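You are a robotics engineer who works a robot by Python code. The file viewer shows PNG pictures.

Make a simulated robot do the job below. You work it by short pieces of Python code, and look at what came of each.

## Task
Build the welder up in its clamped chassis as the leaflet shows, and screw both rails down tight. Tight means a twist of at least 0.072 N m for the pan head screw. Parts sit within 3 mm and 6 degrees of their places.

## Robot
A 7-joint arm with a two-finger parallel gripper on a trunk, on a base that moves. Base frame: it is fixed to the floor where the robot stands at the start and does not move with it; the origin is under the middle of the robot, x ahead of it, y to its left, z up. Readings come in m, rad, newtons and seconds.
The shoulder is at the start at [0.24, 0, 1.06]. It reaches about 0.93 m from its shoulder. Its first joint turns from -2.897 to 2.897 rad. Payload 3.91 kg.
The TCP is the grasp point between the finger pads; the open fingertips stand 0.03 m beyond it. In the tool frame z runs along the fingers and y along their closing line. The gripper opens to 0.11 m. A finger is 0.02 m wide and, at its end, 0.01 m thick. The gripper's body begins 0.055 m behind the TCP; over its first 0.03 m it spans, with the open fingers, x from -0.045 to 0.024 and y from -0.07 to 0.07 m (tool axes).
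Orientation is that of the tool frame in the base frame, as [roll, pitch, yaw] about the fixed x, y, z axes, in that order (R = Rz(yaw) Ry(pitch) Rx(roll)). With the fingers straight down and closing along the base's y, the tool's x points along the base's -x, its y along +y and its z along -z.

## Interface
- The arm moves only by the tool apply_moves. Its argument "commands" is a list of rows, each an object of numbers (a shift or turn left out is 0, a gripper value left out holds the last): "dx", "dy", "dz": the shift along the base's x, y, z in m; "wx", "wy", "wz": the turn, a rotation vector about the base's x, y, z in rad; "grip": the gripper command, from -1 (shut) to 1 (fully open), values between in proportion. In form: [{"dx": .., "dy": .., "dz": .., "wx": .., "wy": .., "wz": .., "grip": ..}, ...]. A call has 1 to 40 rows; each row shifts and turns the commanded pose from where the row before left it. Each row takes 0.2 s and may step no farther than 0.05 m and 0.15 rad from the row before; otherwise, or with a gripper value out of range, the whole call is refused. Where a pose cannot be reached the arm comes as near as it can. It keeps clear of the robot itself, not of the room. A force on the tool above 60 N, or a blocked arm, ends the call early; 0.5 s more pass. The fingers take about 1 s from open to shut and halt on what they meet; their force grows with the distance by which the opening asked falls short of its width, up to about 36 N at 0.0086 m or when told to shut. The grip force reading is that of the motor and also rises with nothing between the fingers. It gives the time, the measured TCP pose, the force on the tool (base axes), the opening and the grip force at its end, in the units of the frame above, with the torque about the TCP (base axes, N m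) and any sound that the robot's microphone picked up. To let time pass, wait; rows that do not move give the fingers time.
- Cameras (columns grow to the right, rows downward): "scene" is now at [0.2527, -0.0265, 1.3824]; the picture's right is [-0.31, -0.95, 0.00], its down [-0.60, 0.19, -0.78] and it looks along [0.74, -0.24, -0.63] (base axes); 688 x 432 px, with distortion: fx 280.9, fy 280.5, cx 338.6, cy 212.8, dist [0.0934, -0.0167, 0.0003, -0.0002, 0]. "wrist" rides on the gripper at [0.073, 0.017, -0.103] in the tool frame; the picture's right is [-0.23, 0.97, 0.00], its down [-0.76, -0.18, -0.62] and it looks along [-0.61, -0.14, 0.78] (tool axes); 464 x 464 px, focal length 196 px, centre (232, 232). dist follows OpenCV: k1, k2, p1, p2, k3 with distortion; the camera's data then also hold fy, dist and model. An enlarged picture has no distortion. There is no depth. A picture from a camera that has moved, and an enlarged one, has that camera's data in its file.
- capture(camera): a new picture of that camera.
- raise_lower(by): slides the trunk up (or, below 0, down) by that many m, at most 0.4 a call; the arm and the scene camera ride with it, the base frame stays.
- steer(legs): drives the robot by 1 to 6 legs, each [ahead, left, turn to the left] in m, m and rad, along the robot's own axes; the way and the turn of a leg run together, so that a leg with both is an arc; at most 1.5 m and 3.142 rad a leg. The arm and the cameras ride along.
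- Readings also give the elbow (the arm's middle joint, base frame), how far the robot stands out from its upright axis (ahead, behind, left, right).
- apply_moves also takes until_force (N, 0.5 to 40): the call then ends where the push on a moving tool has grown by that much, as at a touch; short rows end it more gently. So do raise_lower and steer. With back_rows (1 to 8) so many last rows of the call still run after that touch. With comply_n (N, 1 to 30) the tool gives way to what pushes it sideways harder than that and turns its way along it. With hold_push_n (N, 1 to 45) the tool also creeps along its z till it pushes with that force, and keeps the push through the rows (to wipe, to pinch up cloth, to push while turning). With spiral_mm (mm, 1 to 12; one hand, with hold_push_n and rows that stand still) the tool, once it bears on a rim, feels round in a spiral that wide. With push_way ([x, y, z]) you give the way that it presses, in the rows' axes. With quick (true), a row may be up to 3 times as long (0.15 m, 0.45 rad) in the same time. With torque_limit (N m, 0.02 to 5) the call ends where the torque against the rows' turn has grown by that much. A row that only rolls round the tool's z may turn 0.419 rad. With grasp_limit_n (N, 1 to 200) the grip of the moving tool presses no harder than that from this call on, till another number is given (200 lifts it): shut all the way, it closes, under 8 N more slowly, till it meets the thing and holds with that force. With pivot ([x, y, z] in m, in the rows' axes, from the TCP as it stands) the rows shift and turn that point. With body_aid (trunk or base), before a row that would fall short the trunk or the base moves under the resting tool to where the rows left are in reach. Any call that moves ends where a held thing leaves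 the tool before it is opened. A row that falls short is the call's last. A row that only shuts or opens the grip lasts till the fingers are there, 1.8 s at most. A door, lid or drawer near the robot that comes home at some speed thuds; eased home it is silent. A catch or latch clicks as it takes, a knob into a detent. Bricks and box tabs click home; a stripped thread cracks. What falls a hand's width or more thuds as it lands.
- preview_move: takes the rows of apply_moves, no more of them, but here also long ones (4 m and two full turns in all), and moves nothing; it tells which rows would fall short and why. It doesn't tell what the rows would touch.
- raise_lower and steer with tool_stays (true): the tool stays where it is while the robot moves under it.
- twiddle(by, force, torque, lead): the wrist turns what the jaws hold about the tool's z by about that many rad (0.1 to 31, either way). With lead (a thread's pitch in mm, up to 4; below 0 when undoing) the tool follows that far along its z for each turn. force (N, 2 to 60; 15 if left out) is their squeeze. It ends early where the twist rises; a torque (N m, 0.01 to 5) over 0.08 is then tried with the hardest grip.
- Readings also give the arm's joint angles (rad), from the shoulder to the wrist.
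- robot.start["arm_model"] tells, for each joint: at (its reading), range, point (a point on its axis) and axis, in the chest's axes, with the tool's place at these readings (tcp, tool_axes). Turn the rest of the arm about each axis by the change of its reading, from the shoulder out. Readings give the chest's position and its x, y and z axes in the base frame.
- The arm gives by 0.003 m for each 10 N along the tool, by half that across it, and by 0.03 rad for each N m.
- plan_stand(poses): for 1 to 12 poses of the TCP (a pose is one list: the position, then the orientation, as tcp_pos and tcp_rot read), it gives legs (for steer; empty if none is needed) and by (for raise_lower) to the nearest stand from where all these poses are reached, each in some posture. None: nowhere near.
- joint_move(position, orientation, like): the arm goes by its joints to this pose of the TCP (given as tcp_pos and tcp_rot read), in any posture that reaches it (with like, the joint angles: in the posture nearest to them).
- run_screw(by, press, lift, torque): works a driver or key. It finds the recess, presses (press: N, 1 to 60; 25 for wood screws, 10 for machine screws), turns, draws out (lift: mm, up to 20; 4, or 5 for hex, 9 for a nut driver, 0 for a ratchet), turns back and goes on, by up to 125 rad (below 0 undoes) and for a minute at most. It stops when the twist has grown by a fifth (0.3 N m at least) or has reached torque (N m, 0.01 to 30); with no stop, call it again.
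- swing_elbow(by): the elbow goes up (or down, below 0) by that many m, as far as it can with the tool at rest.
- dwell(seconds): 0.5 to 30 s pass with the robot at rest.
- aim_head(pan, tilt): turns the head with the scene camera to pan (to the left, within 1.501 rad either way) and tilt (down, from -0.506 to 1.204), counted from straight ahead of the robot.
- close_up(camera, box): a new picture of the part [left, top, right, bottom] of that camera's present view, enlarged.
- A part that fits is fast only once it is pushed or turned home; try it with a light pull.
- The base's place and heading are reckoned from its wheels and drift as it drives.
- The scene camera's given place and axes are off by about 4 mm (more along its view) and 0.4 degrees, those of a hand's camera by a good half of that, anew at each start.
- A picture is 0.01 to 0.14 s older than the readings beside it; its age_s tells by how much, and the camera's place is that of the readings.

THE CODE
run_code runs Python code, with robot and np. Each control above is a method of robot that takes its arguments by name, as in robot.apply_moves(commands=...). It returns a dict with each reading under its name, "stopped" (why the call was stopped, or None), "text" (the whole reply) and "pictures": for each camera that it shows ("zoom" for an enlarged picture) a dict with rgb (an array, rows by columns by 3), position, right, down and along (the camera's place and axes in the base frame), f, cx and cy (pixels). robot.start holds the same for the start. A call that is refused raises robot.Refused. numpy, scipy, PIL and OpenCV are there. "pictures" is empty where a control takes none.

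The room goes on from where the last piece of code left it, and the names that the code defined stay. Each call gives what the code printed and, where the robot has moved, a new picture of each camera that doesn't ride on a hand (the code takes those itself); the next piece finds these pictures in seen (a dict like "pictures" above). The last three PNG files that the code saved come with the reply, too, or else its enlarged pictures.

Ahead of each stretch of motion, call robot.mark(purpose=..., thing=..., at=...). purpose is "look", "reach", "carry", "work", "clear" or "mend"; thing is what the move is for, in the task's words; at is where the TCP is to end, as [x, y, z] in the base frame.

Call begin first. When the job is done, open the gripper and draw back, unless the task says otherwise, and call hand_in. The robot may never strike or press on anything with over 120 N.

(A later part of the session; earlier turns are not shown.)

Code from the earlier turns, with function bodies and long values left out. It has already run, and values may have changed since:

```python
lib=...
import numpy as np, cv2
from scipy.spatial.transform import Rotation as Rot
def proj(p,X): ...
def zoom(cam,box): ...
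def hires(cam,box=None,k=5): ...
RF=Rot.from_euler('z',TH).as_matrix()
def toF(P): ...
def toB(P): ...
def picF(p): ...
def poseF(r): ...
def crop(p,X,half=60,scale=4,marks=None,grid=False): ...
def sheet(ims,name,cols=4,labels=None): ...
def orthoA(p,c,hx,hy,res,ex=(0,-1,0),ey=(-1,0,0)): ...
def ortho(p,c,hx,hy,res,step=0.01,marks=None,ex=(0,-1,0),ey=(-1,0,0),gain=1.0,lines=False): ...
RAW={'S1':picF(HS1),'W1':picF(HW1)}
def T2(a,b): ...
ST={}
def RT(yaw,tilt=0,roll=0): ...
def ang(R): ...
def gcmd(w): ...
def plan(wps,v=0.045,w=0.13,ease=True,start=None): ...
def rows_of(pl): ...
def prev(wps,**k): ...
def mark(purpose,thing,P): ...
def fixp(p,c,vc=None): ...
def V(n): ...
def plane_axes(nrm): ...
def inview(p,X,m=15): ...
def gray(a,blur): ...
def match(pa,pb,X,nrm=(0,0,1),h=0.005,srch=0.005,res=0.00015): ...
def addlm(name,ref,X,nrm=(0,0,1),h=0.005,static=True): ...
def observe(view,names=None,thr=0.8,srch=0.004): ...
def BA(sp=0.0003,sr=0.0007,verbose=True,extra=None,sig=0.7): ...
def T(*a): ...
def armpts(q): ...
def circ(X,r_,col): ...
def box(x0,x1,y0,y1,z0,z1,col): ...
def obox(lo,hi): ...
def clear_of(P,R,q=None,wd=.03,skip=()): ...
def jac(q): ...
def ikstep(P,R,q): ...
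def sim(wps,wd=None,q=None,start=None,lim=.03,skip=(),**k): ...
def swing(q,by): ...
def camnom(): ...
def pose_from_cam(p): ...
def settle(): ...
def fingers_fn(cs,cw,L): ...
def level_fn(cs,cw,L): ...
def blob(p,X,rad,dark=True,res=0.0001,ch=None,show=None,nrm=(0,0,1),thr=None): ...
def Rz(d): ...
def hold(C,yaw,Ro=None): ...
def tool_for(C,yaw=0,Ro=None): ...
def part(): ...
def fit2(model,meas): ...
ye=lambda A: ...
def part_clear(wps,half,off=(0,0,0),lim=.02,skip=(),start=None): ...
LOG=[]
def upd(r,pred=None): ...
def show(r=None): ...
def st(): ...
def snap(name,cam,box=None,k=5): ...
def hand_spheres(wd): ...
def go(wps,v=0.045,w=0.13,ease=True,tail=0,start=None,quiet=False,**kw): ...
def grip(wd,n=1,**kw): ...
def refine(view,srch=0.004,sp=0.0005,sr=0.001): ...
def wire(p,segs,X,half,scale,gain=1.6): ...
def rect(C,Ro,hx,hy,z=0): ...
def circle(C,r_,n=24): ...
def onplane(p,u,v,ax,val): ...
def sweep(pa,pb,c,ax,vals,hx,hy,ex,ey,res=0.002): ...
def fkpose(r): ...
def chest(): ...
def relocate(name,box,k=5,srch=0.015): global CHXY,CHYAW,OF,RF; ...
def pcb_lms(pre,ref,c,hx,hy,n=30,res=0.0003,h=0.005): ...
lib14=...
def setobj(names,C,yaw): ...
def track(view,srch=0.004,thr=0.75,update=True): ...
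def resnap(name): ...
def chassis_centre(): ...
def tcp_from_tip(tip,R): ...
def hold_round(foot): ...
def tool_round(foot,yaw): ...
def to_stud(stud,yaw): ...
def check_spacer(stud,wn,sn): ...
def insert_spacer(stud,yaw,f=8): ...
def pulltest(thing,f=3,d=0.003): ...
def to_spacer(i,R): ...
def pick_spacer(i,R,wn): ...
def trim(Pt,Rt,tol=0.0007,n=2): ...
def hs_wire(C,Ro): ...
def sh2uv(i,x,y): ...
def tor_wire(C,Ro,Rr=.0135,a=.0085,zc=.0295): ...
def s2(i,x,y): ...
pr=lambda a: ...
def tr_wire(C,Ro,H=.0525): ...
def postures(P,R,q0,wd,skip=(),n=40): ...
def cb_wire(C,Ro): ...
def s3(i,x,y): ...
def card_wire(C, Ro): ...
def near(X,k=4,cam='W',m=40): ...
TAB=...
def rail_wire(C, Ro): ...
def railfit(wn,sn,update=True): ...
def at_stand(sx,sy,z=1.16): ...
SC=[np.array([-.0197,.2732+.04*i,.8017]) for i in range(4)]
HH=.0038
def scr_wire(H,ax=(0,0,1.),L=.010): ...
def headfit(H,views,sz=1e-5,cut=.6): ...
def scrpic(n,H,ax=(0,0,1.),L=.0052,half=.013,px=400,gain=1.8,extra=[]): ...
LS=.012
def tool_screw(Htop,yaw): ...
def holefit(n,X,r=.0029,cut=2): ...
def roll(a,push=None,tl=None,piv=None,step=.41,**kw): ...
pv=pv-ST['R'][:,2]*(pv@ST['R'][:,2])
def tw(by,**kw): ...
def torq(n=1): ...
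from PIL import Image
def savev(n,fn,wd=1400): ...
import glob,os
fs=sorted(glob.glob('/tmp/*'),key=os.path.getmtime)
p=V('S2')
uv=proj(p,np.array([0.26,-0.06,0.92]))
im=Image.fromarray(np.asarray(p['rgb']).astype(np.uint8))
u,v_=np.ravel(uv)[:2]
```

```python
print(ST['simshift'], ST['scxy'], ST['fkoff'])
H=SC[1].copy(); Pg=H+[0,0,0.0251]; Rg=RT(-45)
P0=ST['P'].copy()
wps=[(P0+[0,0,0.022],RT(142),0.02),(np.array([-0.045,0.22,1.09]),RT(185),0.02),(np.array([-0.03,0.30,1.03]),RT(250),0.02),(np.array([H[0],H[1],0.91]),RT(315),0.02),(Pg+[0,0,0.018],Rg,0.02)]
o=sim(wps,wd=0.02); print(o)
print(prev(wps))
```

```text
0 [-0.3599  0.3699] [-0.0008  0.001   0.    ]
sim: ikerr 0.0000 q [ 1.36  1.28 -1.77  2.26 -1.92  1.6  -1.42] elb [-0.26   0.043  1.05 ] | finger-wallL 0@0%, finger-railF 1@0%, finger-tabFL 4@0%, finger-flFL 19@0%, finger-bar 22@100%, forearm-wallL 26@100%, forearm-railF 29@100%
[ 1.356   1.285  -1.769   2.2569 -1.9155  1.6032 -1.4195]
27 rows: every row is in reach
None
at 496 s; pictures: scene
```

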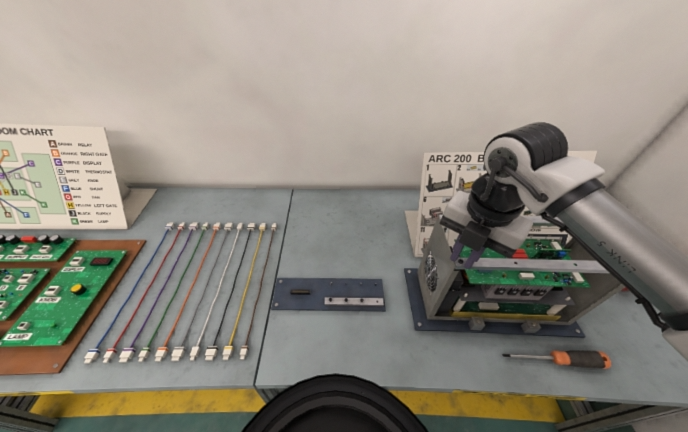

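```python
mark('reach','screw 2',Pg)
go(wps,tail=2)
snap('W84','wrist',[160,120,310,280],6)
Hf=headfit(H,['W84']); print(Hf)
im=scrpic('W84',Hf if np.shape(Hf)==(3,) else H); im.resize((800,800)).save('/tmp/a.png')
```

```text
t=502.1 P [-20.3 312.8 845.2] ypr [-45.14  -0.2    0.12] F [0.  0.3 0.3] T [-0.01 -0.    0.01] w 20.1 ff 0.0 elb [-0.251  0.035  1.092] q [ 1.33  1.41 -1.82  2.26 -1.86  1.48 -1.38]
     tcp (0.1 -0.2 0.5) cam (-0.3 0.1 0.2) fk (0.7 -1.1 -0.2) pred (0.6 0.4 -0.4) chest z 1.1575
   > mean force: [-0.25, 0.08, -0.11]
(array([-0.02  ,  0.3139,  0.8017]), np.float64(0.03537905527665675), 25)
Traceback (most recent call last):
  File "code207", line 5, in <module>
    im=scrpic('W84',Hf if np.shape(Hf)==(3,) else H); im.resize((800,800)).save('/tmp/a.png')
                          ~~~~~~~~^^^^
ValueError: setting an array element with a sequence. The requested array has an inhomogeneous shape after 1 dimensions. The detected shape was (3,) + inhomogeneous part.
at 502 s; pictures: scene, 3093_zoom.png, 3094_zoom.png, 3095_zoom.png
```

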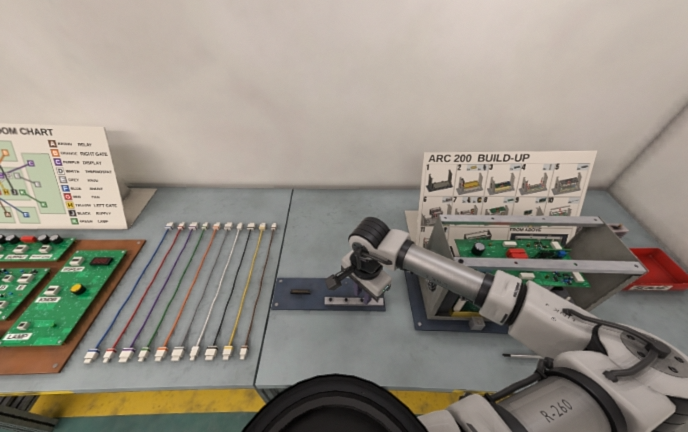

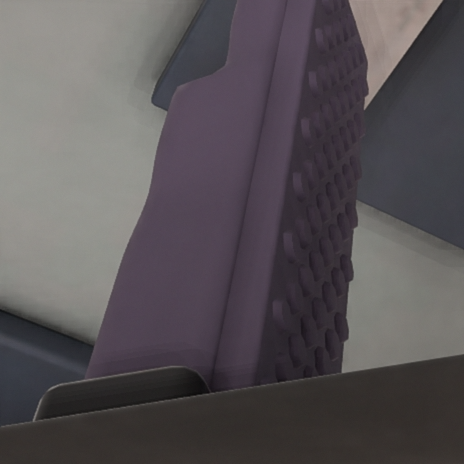

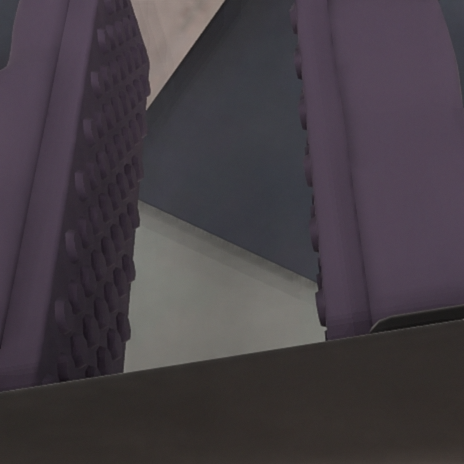

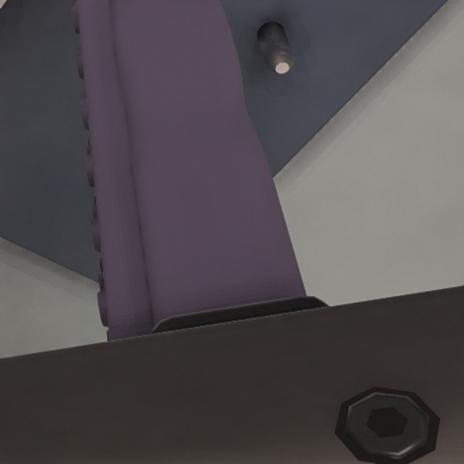

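```python
H=Hf[0]
im=scrpic('W84',H); print(type(im)); 
(im if hasattr(im,'save') else Image.fromarray(im)).resize((800,800)).save('/tmp/a.png')
print(ST['P'],ST['cmd'])
```

```text
<class 'PIL.Image.Image'>
[-0.0203  0.3128  0.8452] None
at 502 s; pictures: a.png
```

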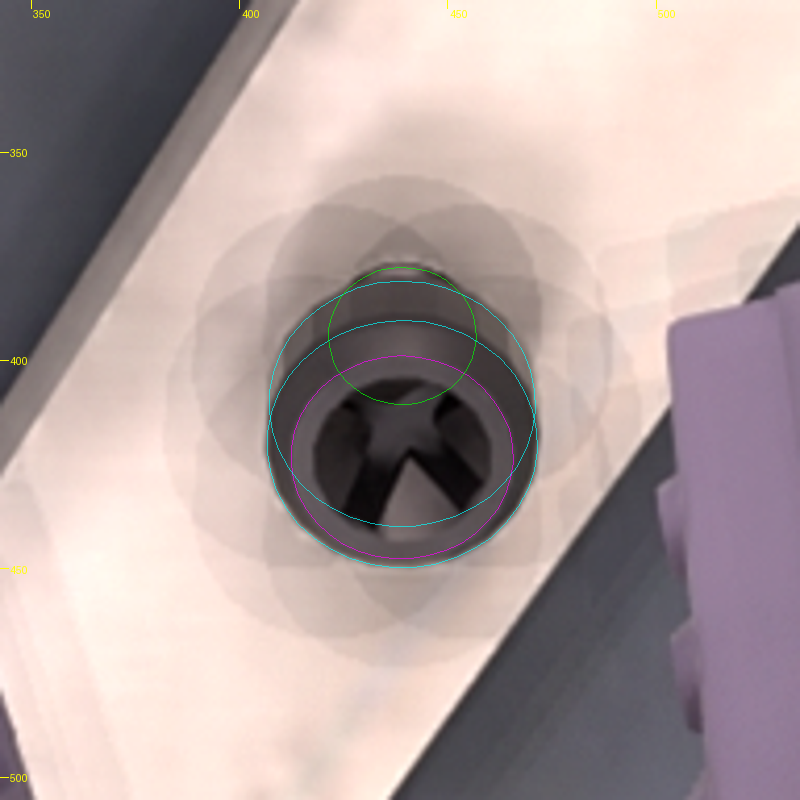

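```python
Pg=H+[0,0,0.0251]
go([(Pg+[0,0,0.008],Rg,0.018),(Pg,Rg,0.016)],v=0.008,tail=2)
snap('W85','wrist',[160,120,310,280],6)
Hf=headfit(H,['W85']); print(Hf, 'offset in tool',(Hf[0]-ST['P'])@ST['R']*1000)
Hf2=headfit(H,['W84','W85'],sz=0.001); print(Hf2)
scrpic('W85',Hf[0]).resize((800,800)).save('/tmp/a.png')
```

```text
t=503.6 P [-20.2 314.3 826.3] ypr [-45.16  -0.18   0.07] F [ 0.6 -0.   0.9] T [ 0.07 -0.03 -0.01] w 16.3 ff 0.0 elb [-0.25   0.04   1.084] q [ 1.32  1.39 -1.87  2.24 -1.9   1.46 -1.38]
     tcp (-0.4 -0.6 -0.6) cam (0.7 0.5 -0.0) fk (0.5 -0.5 -0.1) pred (0.2 -0.5 0.5) chest z 1.1575
   > mean force: [0.0, -0.07, -0.41]
(array([-0.0201,  0.3142,  0.8017]), np.float64(0.03361658218468146), 24) offset in tool [-0.072   0.0268 24.6105]
(array([-0.0191,  0.3124,  0.7984]), np.float64(0.05737991306740099), 50)
at 504 s; pictures: scene, a.png
```

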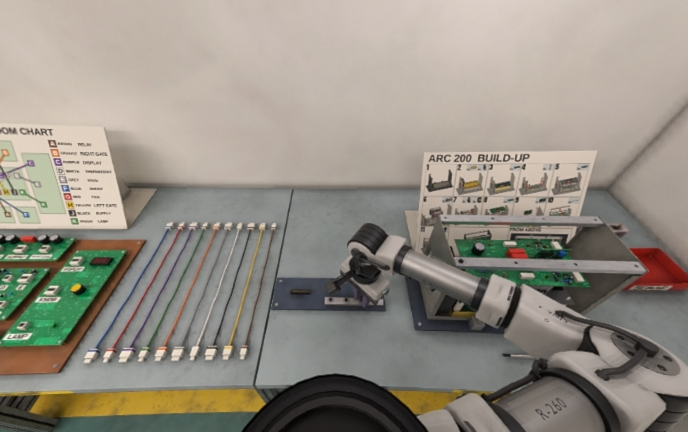

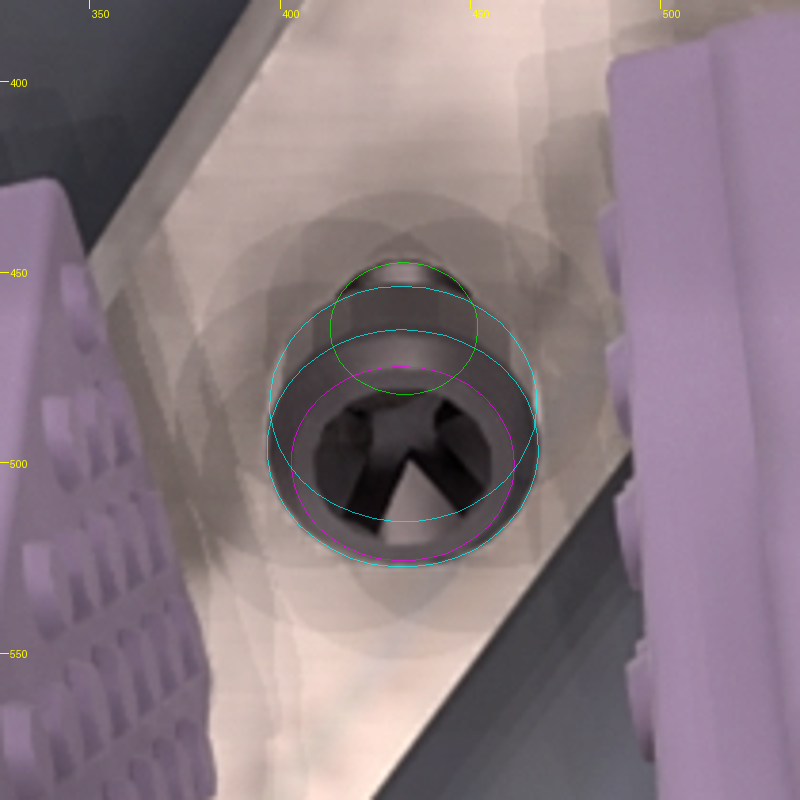

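```python
H=Hf[0]
grip(0)
P0=ST['P'].copy(); R0=ST['R'].copy(); ST['cmd']=None
snap('W86','wrist',[160,120,310,280],6)
Hg=headfit(H,['W86']); print(Hg,(Hg[0]-ST['P'])@ST['R']*1000)
scrpic('W86',Hg[0]).resize((800,800)).save('/tmp/a.png')
```

```text
t=504.4 P [-20.  313.9 826.1] ypr [-44.8    0.11  -0.13] F [ 0.3 -0.1  0.1] T [ 0.   -0.01  0.01] w 7.8 ff 35.8 elb [-0.249  0.035  1.086] q [ 1.32  1.39 -1.86  2.24 -1.89  1.45 -1.39]
     tcp (-0.5 -0.2 -0.3) cam (0.7 -0.0 -0.4) fk (0.8 -0.8 0.8) pred (-0.2 0.5 0.3) chest z 1.1575
   > mean force: [0.02, -0.32, -0.16]
(array([-0.02  ,  0.3143,  0.8017]), np.float64(0.0892559081602821), 15) [ 0.2284  0.2607 24.3563]
at 504 s; pictures: scene, a.png
```

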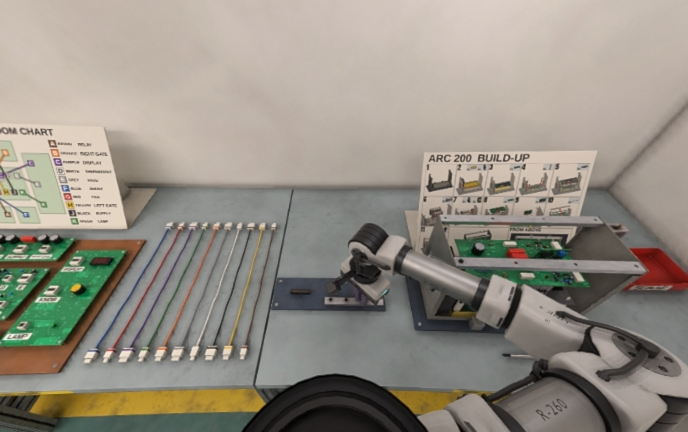

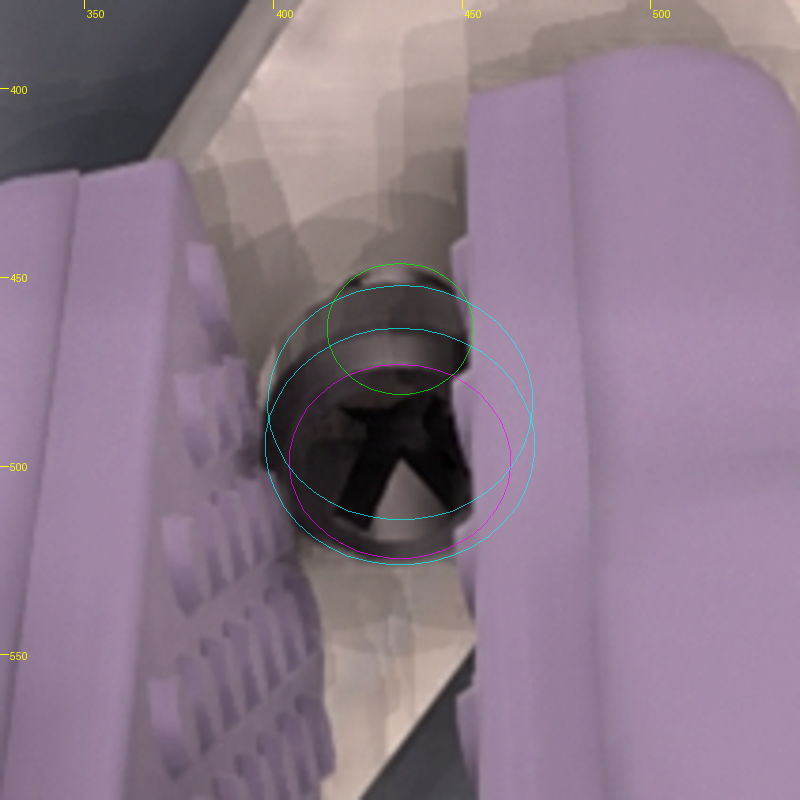

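```python
oH=np.array([0.0,0.0,0.0245])
H1=P0+R0@oH
hold(H1,0,R0@np.diag([1,-1,-1.]))
print(ST['oC'],ST['oR'])
T0=TAB['BL']+[0.0002,0,0.002]
for YW in [5,15,50]:
    Pt,Rt=tool_screw(T0+[0,0,HH+LS+.009],YW); print(YW,Pt,ang(Rt) if False else '')
    wps=[(P0+[0,0,0.02],R0),(P0+[0.005,-0.005,0.16],RT(-30)),(np.array([0.02,0.25,1.10]),RT(YW-12)),(np.array([Pt[0],Pt[1]+0.02,1.11]),Rt),(Pt,Rt)]
    sim(wps,wd=0.008)
```

```text
[-0.     -0.      0.0245] [[ 1. -0.  0.]
 [ 0. -1. -0.]
 [-0. -0. -1.]]
5 [0.0556 0.1454 1.0773] 
sim: ikerr 0.0000 q [ 1.4   1.63 -1.29  1.82 -1.45  1.83 -2.77] elb [-0.271  0.023  1.187] | finger-bar 3@0%, finger-bench 16@0%, finger-wallL 18@100%, finger-railB 19@100%, finger-tabBL 22@100%, forearm-wallL 22@0%, forearm-railF 26@0%, forearm-tabFL 27@0%
15 [0.0556 0.1454 1.0773] 
sim: ikerr 0.0000 q [ 1.39  1.62 -1.28  1.82 -1.45  1.84 -2.94] elb [-0.27   0.023  1.184] | finger-bar 3@0%, finger-bench 16@0%, finger-wallL 18@100%, finger-railB 19@100%, finger-tabBL 22@100%, forearm-wallL 22@0%, forearm-railF 26@0%, forearm-tabFL 27@0%
50 [0.0556 0.1454 1.0773] 
sim: ikerr 0.1830 q [ 1.22  1.47 -1.11  2.23 -1.37  2.01 -2.93] elb [-0.215  0.044  1.136] | finger-bar 3@0%, finger-bench 16@0%, finger-wallL 18@100%, finger-railB 19@100%, finger-tabBL 22@100%, forearm-wallL 22@0%, forearm-railF 26@0%, forearm-tabFL 27@0%
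at 504 s; pictures: none, as the robot has not moved
```

```python
YW=3
Pt,Rt=tool_screw(T0+[0,0,HH+LS+.009],YW)
mark('carry','screw 2',tool_screw(T0+[0,0,HH+.0045],YW)[0])
go([(P0+[0,0,0.012],R0)],v=0.008,until_force=8)
wps=[(P0+[0,0,0.04],R0),(P0+[0.005,-0.005,0.16],RT(-30)),(np.array([0.02,0.25,1.10]),RT(YW-12)),(np.array([Pt[0],Pt[1]+0.02,1.105]),Rt),(Pt,Rt)]
go(wps,tail=2)
snap('W87','wrist',[100,40,380,300],5)
refine('W87')
Xh=holefit('W87',T0); print('hole',Xh)
Hn=part()[0]; print('part',part())
scrpic('W87',Hn,L=LS,half=0.02,extra=[]).resize((900,900)).save('/tmp/a.png')
```

```text
t=505.5 P [-19.9 314.7 838. ] ypr [-44.84   0.13  -0.18] F [0.1 0.  0. ] T [-0.   -0.02 -0.03] w 7.8 ff 36.6 elb [-0.248  0.038  1.09 ] q [ 1.32  1.41 -1.84  2.25 -1.87  1.47 -1.38]
     tcp (0.2 -0.1 -0.5) cam (0.1 0.1 1.1) fk (-0.3 0.2 0.2) pred (-0.1 -0.9 0.1) chest z 1.1575
t=508.1 P [  57.3  144.6 1077.3] ypr [ 3.02 -0.01  0.14] F [ 0.3 -0.4 -0.8] T [-0.01  0.01  0.03] w 7.8 ff 36.2 elb [-0.278  0.024  1.22 ] q [ 1.42  1.72 -1.37  1.81 -1.38  1.73 -2.75]
     tcp (-0.3 -1.9 0.0) cam (2.1 0.4 0.2) fk (0.6 -0.9 -1.0) pred (-1.7 0.8 0.0) chest z 1.1569
   > mean force: [-0.1, -0.3, -0.42]
scene [ 1.96 -2.65 -3.43 -5.5  -0.44 -1.32] +- [0.26 0.39 0.3  0.46 0.35 0.32]
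wrist [ 0.8   0.94  2.78  1.71 -3.19 -3.21] +- [0.08 0.17 0.23 0.3  0.32 0.33]
W87 15 med 0.21 >3px: 1 [-0.1  -0.56  0.96 -0.82 -0.29 -0.82]
tool now [  57.2  144.  1078.3] [ 2.97 -0.03  0.19]
hole (array([0.0557, 0.1457, 1.028 ]), 34)
part (array([0.0572, 0.144 , 1.0538]), array([[-0.9987,  0.0518, -0.0006],
       [-0.0518, -0.9987,  0.0033],
       [-0.0004,  0.0033,  1.    ]]))
at 508 s; pictures: scene, a.png
```

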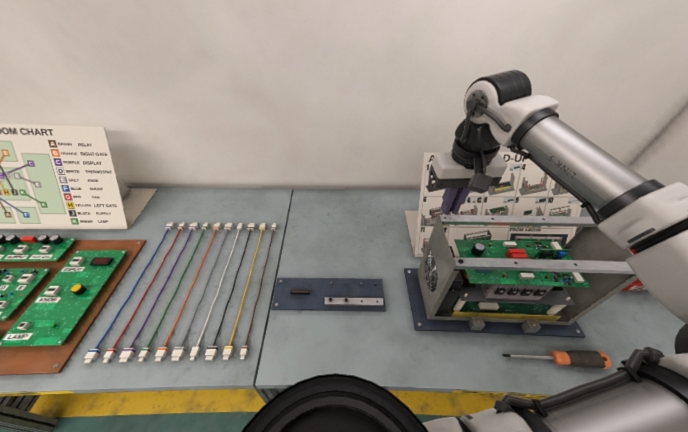

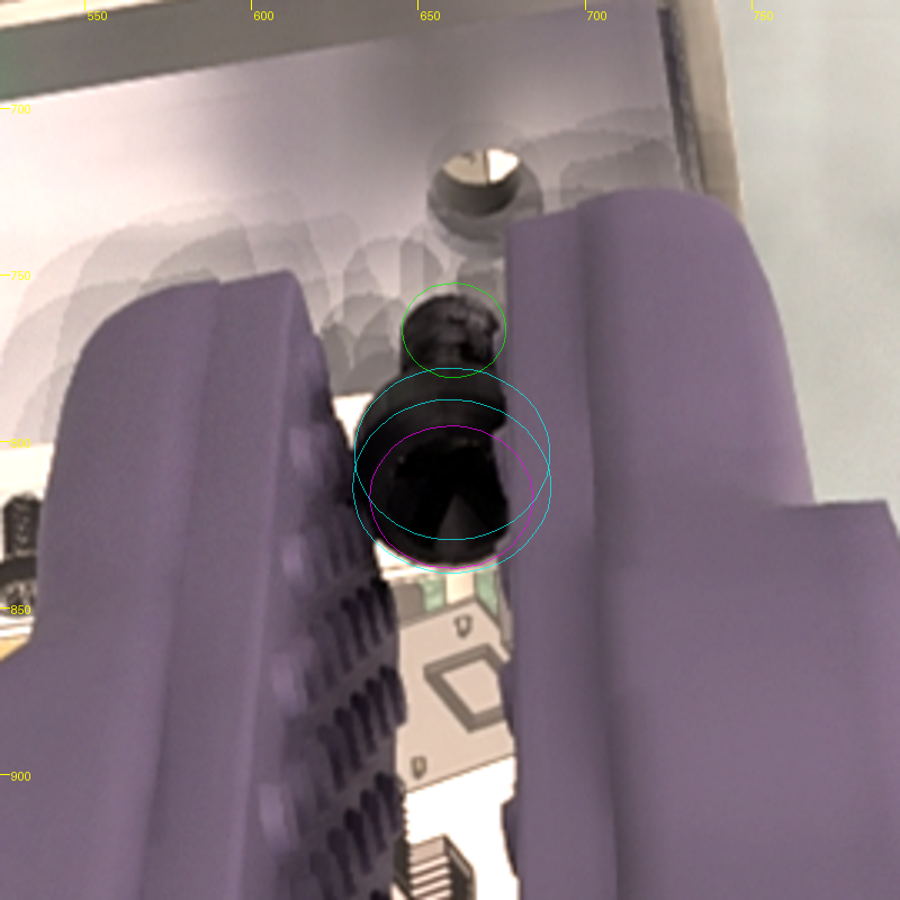

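```python
T0=np.array([0.0555,0.1456,1.028])
Pt,Rt=tool_screw(T0+[0,0,HH+LS+.002],YW)
go([(Pt,Rt)],v=0.004,tail=2)
snap('W88','wrist',[100,40,380,300],5)
refine('W88')
Xh=holefit('W88',T0); print('hole',Xh)
Hn=part()[0]; print('part',Hn*1000)
scrpic('W88',Hn,L=LS,half=0.014,extra=circle(T0,0.0029) if False else []).resize((900,900)).save('/tmp/a.png')
```

```text
t=509.4 P [  55.6  145.8 1069.5] ypr [ 2.88 -0.01  0.17] F [0.6 0.4 0.4] T [-0.02  0.02 -0.02] w 7.8 ff 36.1 elb [-0.283  0.026  1.217] q [ 1.42  1.71 -1.38  1.83 -1.39  1.72 -2.75]
     tcp (0.1 -1.7 -0.2) cam (-1.1 0.2 0.2) fk (0.6 -0.4 -0.9) pred (-0.1 -0.2 0.8) chest z 1.1569
   > mean force: [-0.03, 0.01, -0.05]
scene [ 1.96 -2.66 -3.43 -5.51 -0.44 -1.32] +- [0.26 0.38 0.3  0.46 0.35 0.32]
wrist [ 0.81  0.95  2.78  1.71 -3.2  -3.22] +- [0.08 0.17 0.23 0.3  0.32 0.32]
W88 13 med 0.13 >3px: 0 [-0.01  0.06 -0.   -0.16  0.03  0.14]
tool now [  55.6  145.8 1069.5] [ 2.89 -0.    0.18]
hole (array([0.0559, 0.1458, 1.028 ]), 25)
part [  55.5688  145.7514 1044.9991]
at 509 s; pictures: scene, a.png
```

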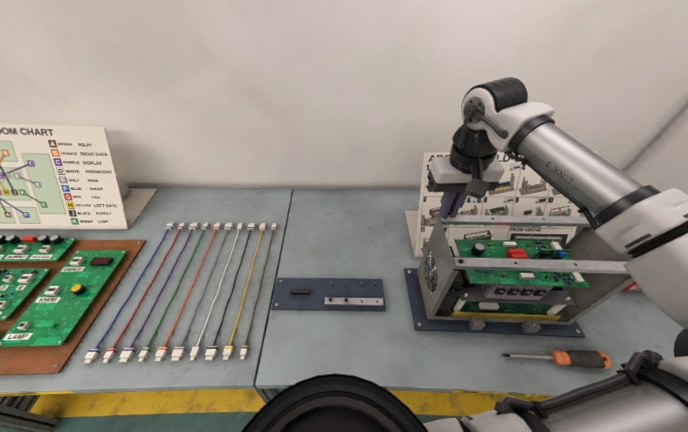

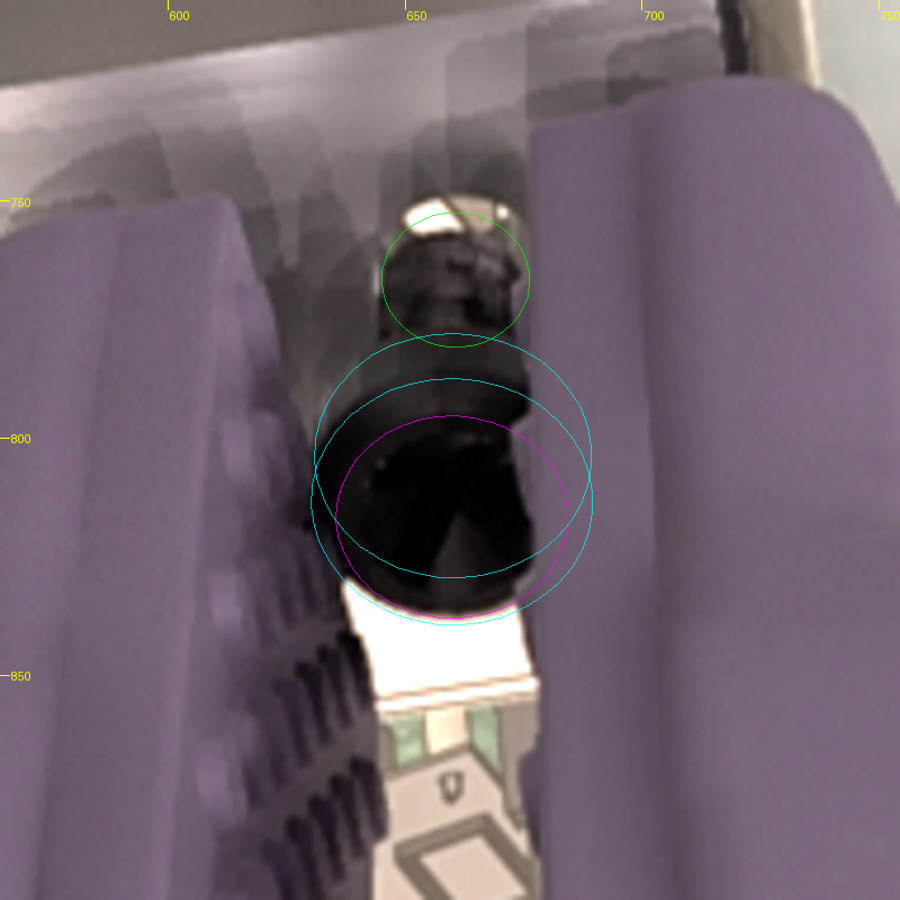

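```python
T0=np.array([0.0554,0.1456,1.028])
Pt,Rt=tool_screw(T0+[0,0,HH+.0035],YW)
r=go([(Pt,Rt)],v=0.0018,until_force=3.5)
ST['cmd']=None
print('head',part()[0]*1000)
snap('W89','wrist',[100,40,380,300],5)
Hn=part()[0]
scrpic('W89',Hn,L=0.004,half=0.016).resize((900,900)).save('/tmp/a.png')
```

```text
t=511.8 P [  55.   145.8 1060.7] ypr [ 2.87 -0.08 -0.18] F [-0.1  0.2 -0.2] T [ 0.01 -0.01 -0.02] w 7.8 ff 35.9 elb [-0.282  0.023  1.208] q [ 1.43  1.7  -1.39  1.83 -1.4   1.71 -2.75]
     tcp (-0.5 0.0 0.6) cam (0.9 0.4 0.0) fk (0.5 -1.1 -1.2) pred - chest z 1.1569
   > stopped in row 8: the force on the tool changed by as much as was asked; the commanded pose now lies on the row's line, as far along as the tool got
head [  55.0198  145.8882 1036.1904]
at 512 s; pictures: scene, a.png
```

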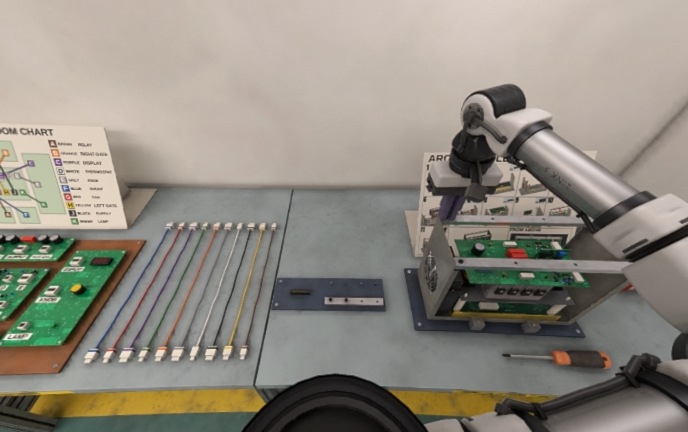

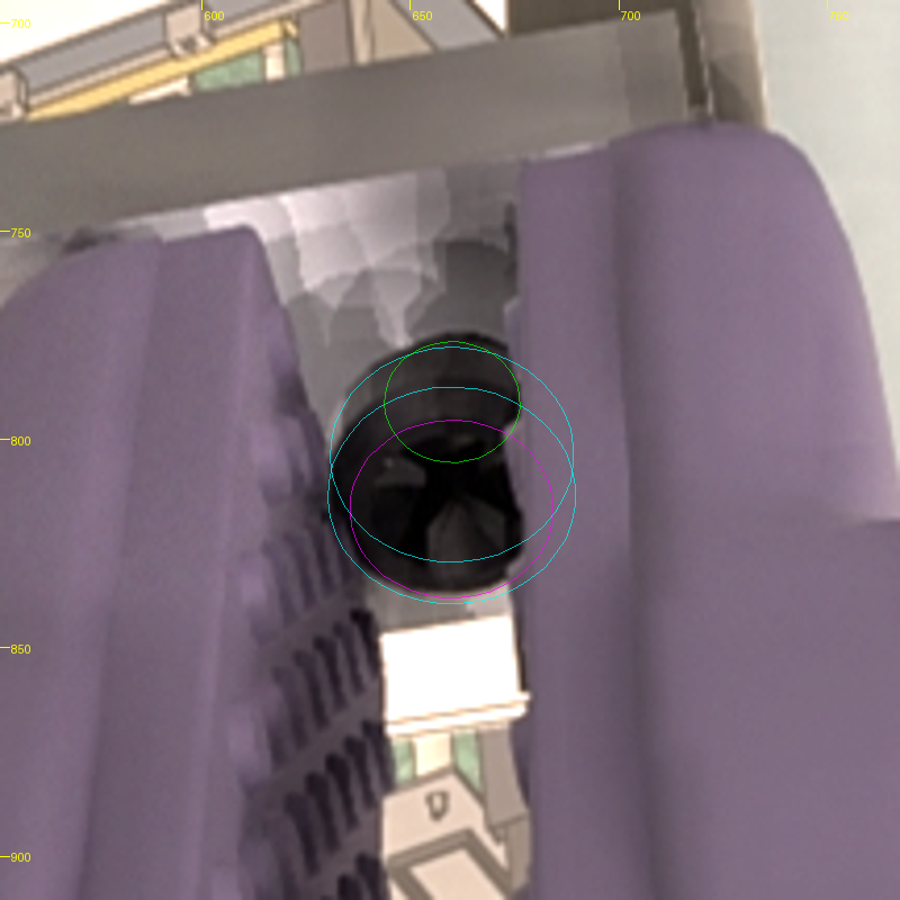

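```python
import dis,io,contextlib
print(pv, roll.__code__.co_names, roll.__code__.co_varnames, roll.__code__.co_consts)
b=io.StringIO()
with contextlib.redirect_stdout(b): dis.dis(roll)
import re
print(' '.join(re.findall(r'\(([^()]*)\)\s*$',b.getvalue(),flags=re.M)))
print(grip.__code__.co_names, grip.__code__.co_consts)
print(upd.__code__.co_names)
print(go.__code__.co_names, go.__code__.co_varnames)
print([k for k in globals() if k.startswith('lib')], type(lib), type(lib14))
```

```text
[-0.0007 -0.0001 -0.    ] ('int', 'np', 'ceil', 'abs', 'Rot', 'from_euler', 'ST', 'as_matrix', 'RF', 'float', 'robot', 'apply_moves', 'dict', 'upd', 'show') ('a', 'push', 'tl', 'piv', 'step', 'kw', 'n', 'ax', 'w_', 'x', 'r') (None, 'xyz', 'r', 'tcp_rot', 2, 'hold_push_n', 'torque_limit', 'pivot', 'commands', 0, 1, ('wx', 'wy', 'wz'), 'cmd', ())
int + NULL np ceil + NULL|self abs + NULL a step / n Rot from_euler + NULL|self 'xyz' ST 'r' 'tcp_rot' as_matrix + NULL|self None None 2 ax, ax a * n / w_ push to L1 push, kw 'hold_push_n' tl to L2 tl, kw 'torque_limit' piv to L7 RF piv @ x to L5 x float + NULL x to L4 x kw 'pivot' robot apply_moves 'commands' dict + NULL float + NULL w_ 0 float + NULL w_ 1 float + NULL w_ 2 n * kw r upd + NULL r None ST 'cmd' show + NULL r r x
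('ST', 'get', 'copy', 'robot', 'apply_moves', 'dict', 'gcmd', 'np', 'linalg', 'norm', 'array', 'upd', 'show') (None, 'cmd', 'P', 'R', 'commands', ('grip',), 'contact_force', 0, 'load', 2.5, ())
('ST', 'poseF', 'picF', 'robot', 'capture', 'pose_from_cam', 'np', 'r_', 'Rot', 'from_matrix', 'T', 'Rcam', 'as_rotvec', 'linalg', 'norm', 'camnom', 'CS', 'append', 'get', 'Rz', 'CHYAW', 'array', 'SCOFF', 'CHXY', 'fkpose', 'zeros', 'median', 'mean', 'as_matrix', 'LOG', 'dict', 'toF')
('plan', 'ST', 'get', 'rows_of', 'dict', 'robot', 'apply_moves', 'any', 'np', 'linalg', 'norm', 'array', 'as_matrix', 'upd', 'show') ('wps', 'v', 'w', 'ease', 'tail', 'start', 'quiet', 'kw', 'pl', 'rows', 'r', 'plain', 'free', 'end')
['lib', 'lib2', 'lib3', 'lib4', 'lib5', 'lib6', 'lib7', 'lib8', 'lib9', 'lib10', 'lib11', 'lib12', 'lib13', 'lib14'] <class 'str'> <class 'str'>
at 512 s; pictures: none, as the robot has not moved
```

```python
refine('W89')
Hg=headfit(part()[0],['W89']); print(Hg, 'in tool',(Hg[0]-ST['P'])@ST['R']*1000)
scrpic('W89',Hg[0],L=0.004,half=0.016).resize((900,900)).save('/tmp/a.png')
```

```text
scene [ 1.96 -2.64 -3.42 -5.5  -0.44 -1.32] +- [0.26 0.38 0.3  0.45 0.35 0.32]
wrist [ 0.8   0.95  2.79  1.71 -3.19 -3.22] +- [0.08 0.17 0.23 0.3  0.31 0.32]
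W89 11 med 0.16 >3px: 0 [ 0.3  -0.05  0.1   0.1  -0.22  0.21]
tool now [  55.3  145.8 1060.8] [ 2.88 -0.09 -0.19]
(array([0.0554, 0.1461, 1.0363]), np.float64(0.16290994779625606), 14) in tool [-0.0814  0.272  24.501 ]
at 512 s; pictures: a.png
```

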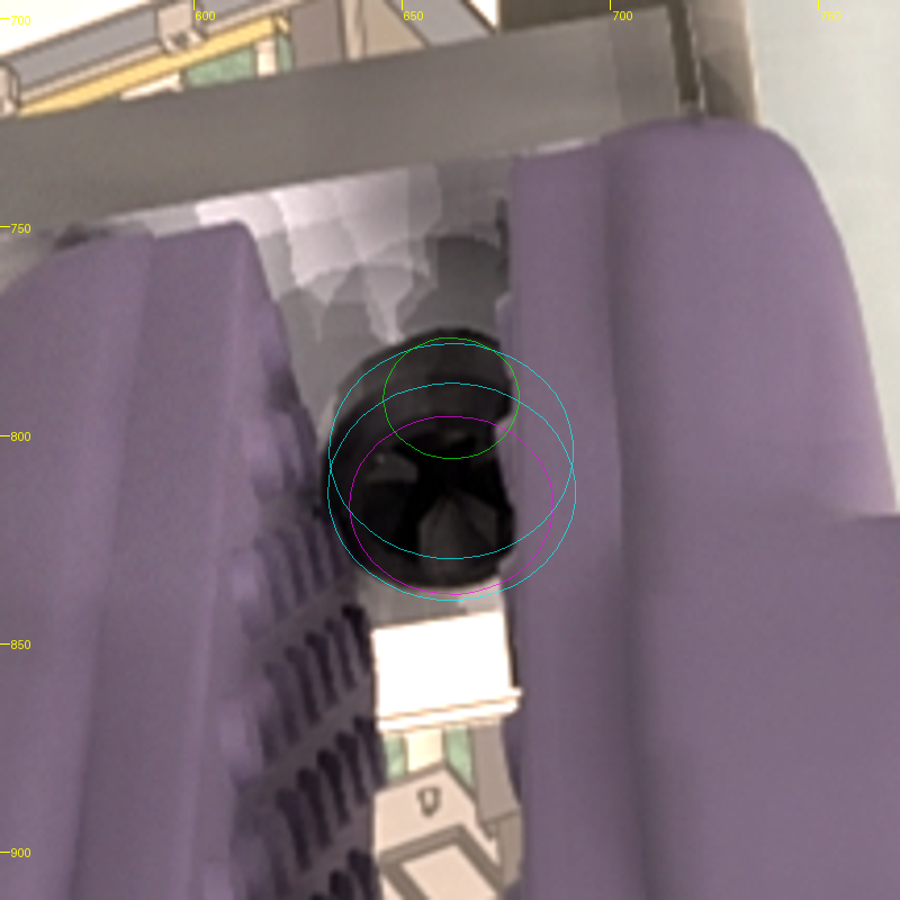

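```python
pv=ST['R']@np.array([0.00042,0,0]); pv[2]=0
mark('work','screw 2',ST['P']-[0,0,0.001])
z0=ST['P'][2]
r=roll(5.5,push=3,tl=.15,piv=pv)
snap('W90','wrist',[100,40,380,300],5); refine('W90')
Hn=part()[0]; print('head',Hn*1000,'sank',(z0-ST['P'][2])*1000)
scrpic('W90',Hn,L=0.004,half=0.016).resize((900,900)).save('/tmp/a.png')
```

```text
t=515.6 P [  55.5  146.  1060.3] ypr [47.48 -0.06  0.33] F [ 3.6 -2.3  3.1] T [-0.02 -0.06  0.02] w 7.8 ff 36.2 elb [-0.291  0.05   1.311] q [ 1.45  2.01 -1.63  1.84 -1.16  1.4   2.67]
     tcp (-0.5 -0.4 0.4) cam (0.2 1.6 0.0) fk (0.5 -0.7 -1.5) pred - chest z 1.1566
scene [ 1.95 -2.64 -3.44 -5.47 -0.44 -1.32] +- [0.26 0.38 0.3  0.45 0.35 0.32]
wrist [ 0.8   0.94  2.77  1.73 -3.15 -3.21] +- [0.08 0.17 0.23 0.29 0.31 0.32]
W90 15 med 0.10 >3px: 0 [-0.39 -0.24 -0.28 -0.06  0.55  0.16]
tool now [  55.1  145.8 1060. ] [47.49 -0.03  0.31]
head [  55.2187  145.705  1035.5206] sank 0.7746898509084499
at 516 s; pictures: scene, a.png
```

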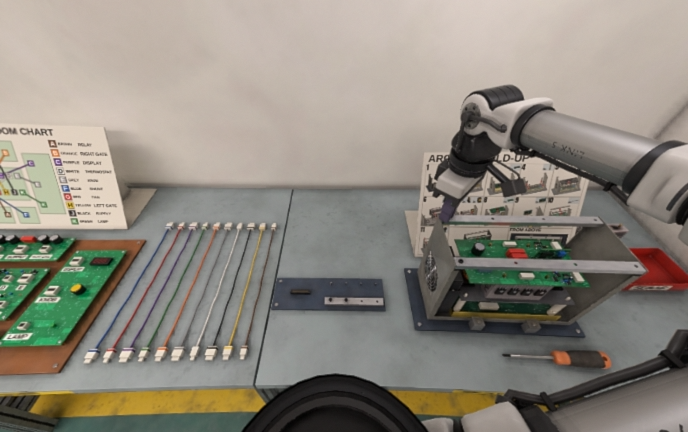

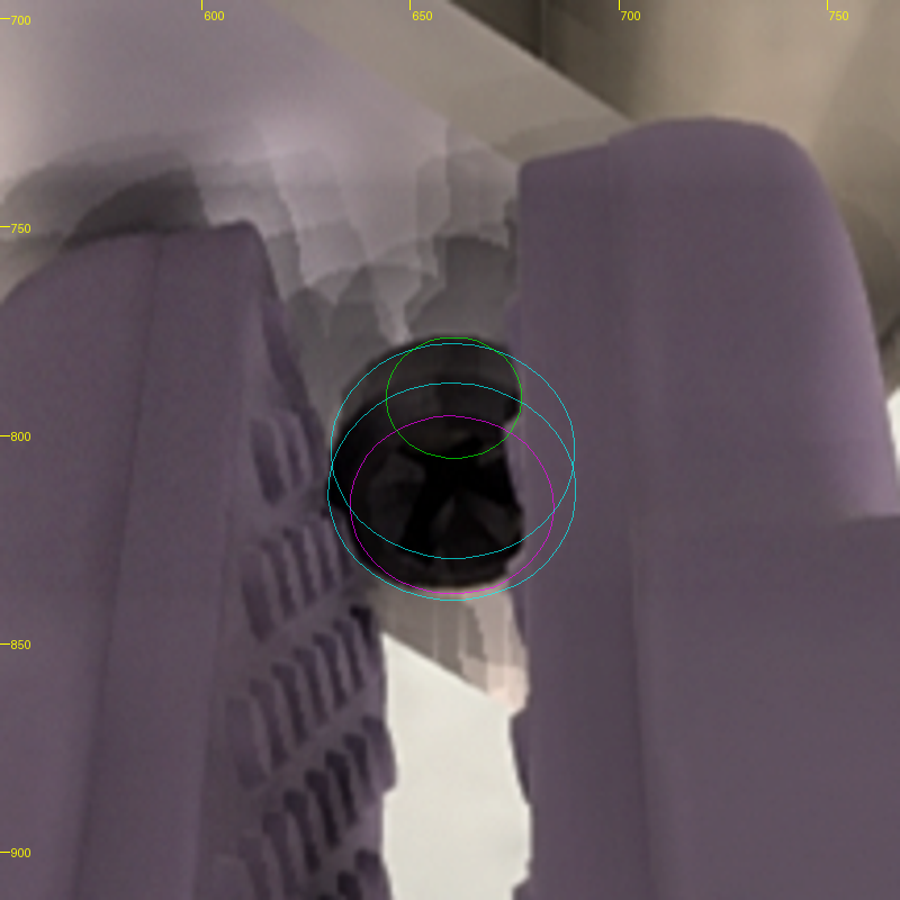

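```python
def backroll(a,shift=(0,0,0),wd=0.016,step=0.41):
    n=int(np.ceil(abs(a)/step))
    ax=Rot.from_euler('xyz',ST['r']['tcp_rot']).as_matrix()[:,2]
    w_=-ax*a/n; d=RF@np.array(shift,float)
    rows=[dict(grip=gcmd(wd))]+[dict(wx=float(w_[0]),wy=float(w_[1]),wz=float(w_[2])) for i in range(n)]
    if np.linalg.norm(d)>0:
        rows.append(dict(dx=float(d[0]),dy=float(d[1]),dz=float(d[2])))
    r=robot.apply_moves(commands=rows); upd(r); ST['cmd']=None; show(r); return r
r=backroll(5.5)
snap('W91','wrist',[100,40,380,300],5); refine('W91')
Hg=headfit(np.array([0.0554,0.1455,1.0355]),['W91']); print(Hg,'in tool',(Hg[0]-ST['P'])@ST['R']*1000)
scrpic('W91',Hg[0],L=0.004,half=0.016).resize((900,900)).save('/tmp/a.png')
```

```text
t=520.0 P [  54.2  145.9 1059.5] ypr [ 3.25 -0.5  -0.14] F [ 0.5 -0.2 -0.2] T [0.04 0.   0.  ] w 15.8 ff 0.1 elb [-0.279  0.02   1.189] q [ 1.42  1.64 -1.35  1.84 -1.44  1.76 -2.74]
     tcp (0.1 -0.3 0.0) cam (0.0 1.0 -1.3) fk (0.1 -0.7 -1.1) pred - chest z 1.1564
scene [ 1.94 -2.62 -3.45 -5.44 -0.43 -1.33] +- [0.26 0.38 0.3  0.45 0.35 0.32]
wrist [ 0.79  0.94  2.77  1.74 -3.12 -3.18] +- [0.08 0.17 0.23 0.29 0.31 0.32]
W91 11 med 0.15 >3px: 1 [-0.03 -0.02 -0.4   0.61  0.22 -0.43]
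tool now [  54.2  145.9 1059.1] [ 3.23 -0.48 -0.17]
(array([0.0548, 0.1456, 1.0355]), np.float64(0.0836082478185026), 25) in tool [-0.3922 -0.4133 23.5795]
at 520 s; pictures: scene, a.png
```

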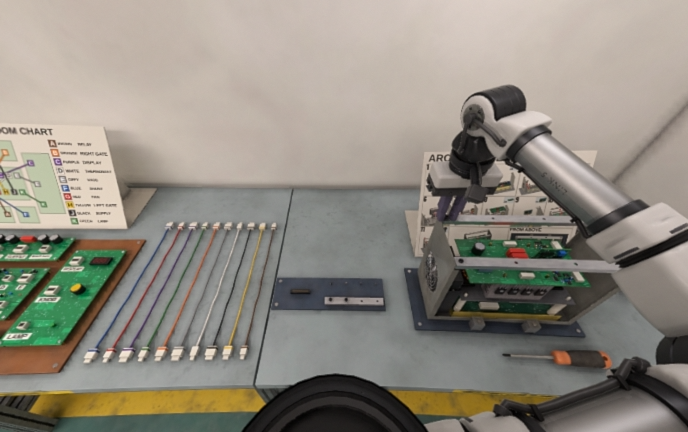

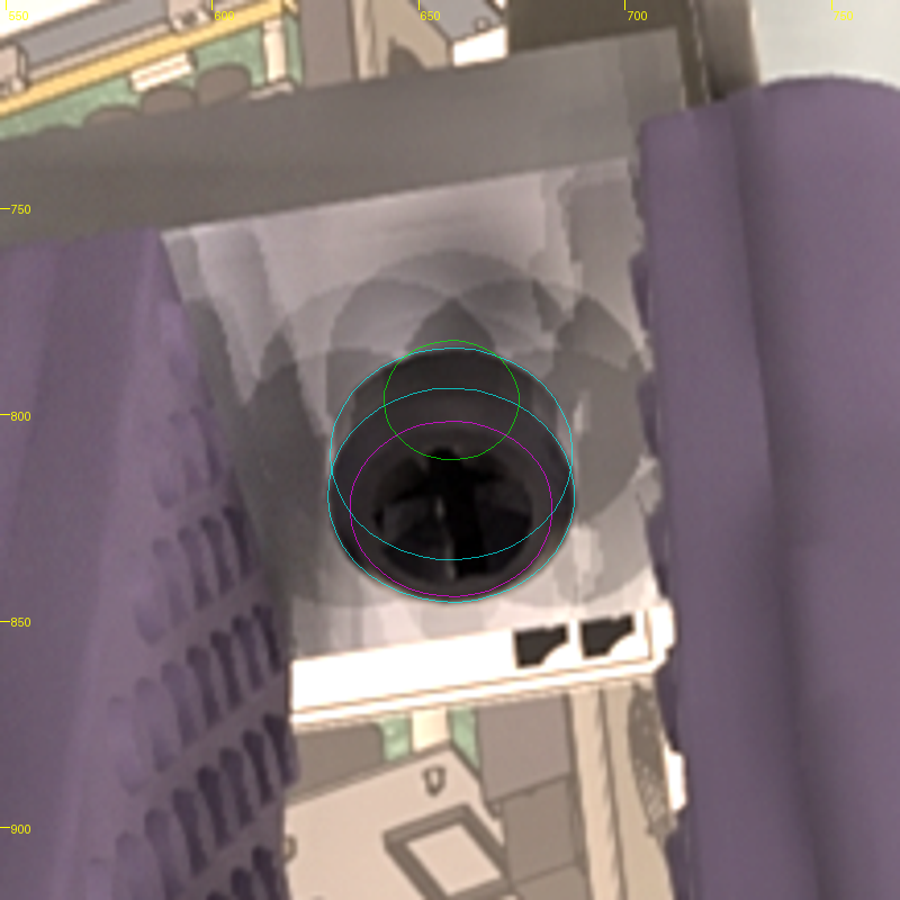

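```python
def shut_at(Pt):
    d=RF@(np.array(Pt)-ST['P'])
    rv=Rot.from_matrix(RT(ypr(ST['R'])[0])@ST['R'].T).as_rotvec() if 'ypr' in globals() else None
    z=ST['R'][:,2]; rv=RF@np.cross(z,[0,0,-1.0])
    r=robot.apply_moves(commands=[dict(dx=float(d[0]),dy=float(d[1]),dz=float(d[2]),wx=float(rv[0]),wy=float(rv[1]),wz=float(rv[2])),dict(grip=-1)])
    upd(r); ST['cmd']=None; show(r); return r
def recess(n,H,half=0.007,res=0.00004,gain=3.0):
    return ortho(V(n),np.array(H)-[0,0,0.0003],half,half,res,step=0.005,gain=gain)
shut_at([0.0551,0.1456,1.0600])
snap('W92','wrist',[190,160,275,245],6)
r=roll(5.55,tl=.12)
snap('W93','wrist',[190,160,275,245],6)
a=[scrpic(n,V(n)['tcp'][0]+V(n)['tcp'][1]@np.array([0,0,0.0248]),L=0.002,half=0.008,px=500,gain=3) for n in ['W92','W93']]
sheet(a,'/tmp/a.png',cols=2)
```

```text
t=520.9 P [  55.8  145.  1058.4] ypr [ 3.2  -0.   -0.07] F [-0.6 -1.9  0.3] T [-0.05  0.03 -0.01] w 7.7 ff 36.6 elb [-0.277  0.024  1.201] q [ 1.42  1.66 -1.37  1.83 -1.43  1.74 -2.75]
     tcp (0.4 -0.0 -0.2) cam (0.0 1.0 0.0) fk (0.0 -0.7 1.6) pred - chest z 1.1612
t=523.3 P [  55.4  145.6 1058.8] ypr [-179.98    0.12    0.14] F [ 0.4 -1.9  0. ] T [-0.01  0.02  0.02] w 7.7 ff 35.9 elb [-0.286  0.036  1.273] q [ 1.45  1.88 -1.54  1.84 -1.26  1.52  0.4 ]
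     tcp (0.7 -0.6 -0.7) cam (-1.6 0.4 0.0) fk (0.2 -0.7 1.3) pred - chest z 1.1612
   > stopped in row 9: the torque grew by the amount asked; the commanded pose is now the measured one
at 523 s; pictures: scene
```

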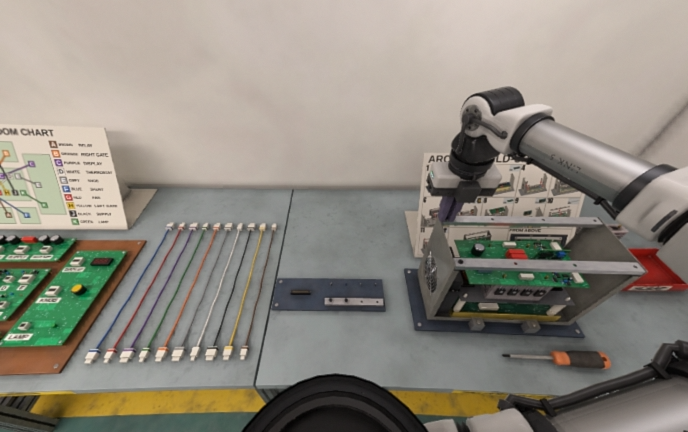

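```python
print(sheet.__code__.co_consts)
snap('W94','wrist',[60,20,420,300],5); refine('W94')
print([ (l['tcp'] if 'tcp' in l else None) for l in LOG[-4:]] if isinstance(LOG[-1],dict) else LOG[-3:])
print(LOG[-1])
im=Image.fromarray(np.asarray(V('W94')['rgb']).astype(np.uint8)); im.save('/tmp/b.png')
W=Image.new('RGB',(1000,500)); W.paste(a[0],(0,0)); W.paste(a[1],(500,0)); W.save('/tmp/a.png')
```

```text
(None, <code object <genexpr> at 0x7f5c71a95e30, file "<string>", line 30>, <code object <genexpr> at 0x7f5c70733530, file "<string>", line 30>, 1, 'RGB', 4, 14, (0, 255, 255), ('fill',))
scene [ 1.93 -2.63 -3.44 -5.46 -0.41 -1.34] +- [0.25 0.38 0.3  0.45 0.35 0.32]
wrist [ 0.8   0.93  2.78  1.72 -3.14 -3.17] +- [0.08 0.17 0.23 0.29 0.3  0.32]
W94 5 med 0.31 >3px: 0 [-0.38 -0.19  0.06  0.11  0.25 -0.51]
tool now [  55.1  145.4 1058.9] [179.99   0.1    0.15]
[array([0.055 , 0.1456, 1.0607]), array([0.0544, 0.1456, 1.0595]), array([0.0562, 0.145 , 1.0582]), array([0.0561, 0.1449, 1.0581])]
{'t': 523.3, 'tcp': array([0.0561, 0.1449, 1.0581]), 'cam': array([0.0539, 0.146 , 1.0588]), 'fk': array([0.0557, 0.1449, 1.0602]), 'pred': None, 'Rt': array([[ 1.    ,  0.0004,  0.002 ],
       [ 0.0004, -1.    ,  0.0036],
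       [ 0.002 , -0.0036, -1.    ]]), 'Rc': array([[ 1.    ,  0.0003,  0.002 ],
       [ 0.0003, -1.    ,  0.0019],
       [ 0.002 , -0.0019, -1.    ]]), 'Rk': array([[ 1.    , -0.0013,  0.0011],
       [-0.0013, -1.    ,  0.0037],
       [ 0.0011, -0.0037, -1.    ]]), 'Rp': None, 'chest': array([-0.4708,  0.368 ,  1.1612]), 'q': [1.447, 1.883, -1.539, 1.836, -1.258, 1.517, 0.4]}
at 523 s; pictures: b.png, a.png
```

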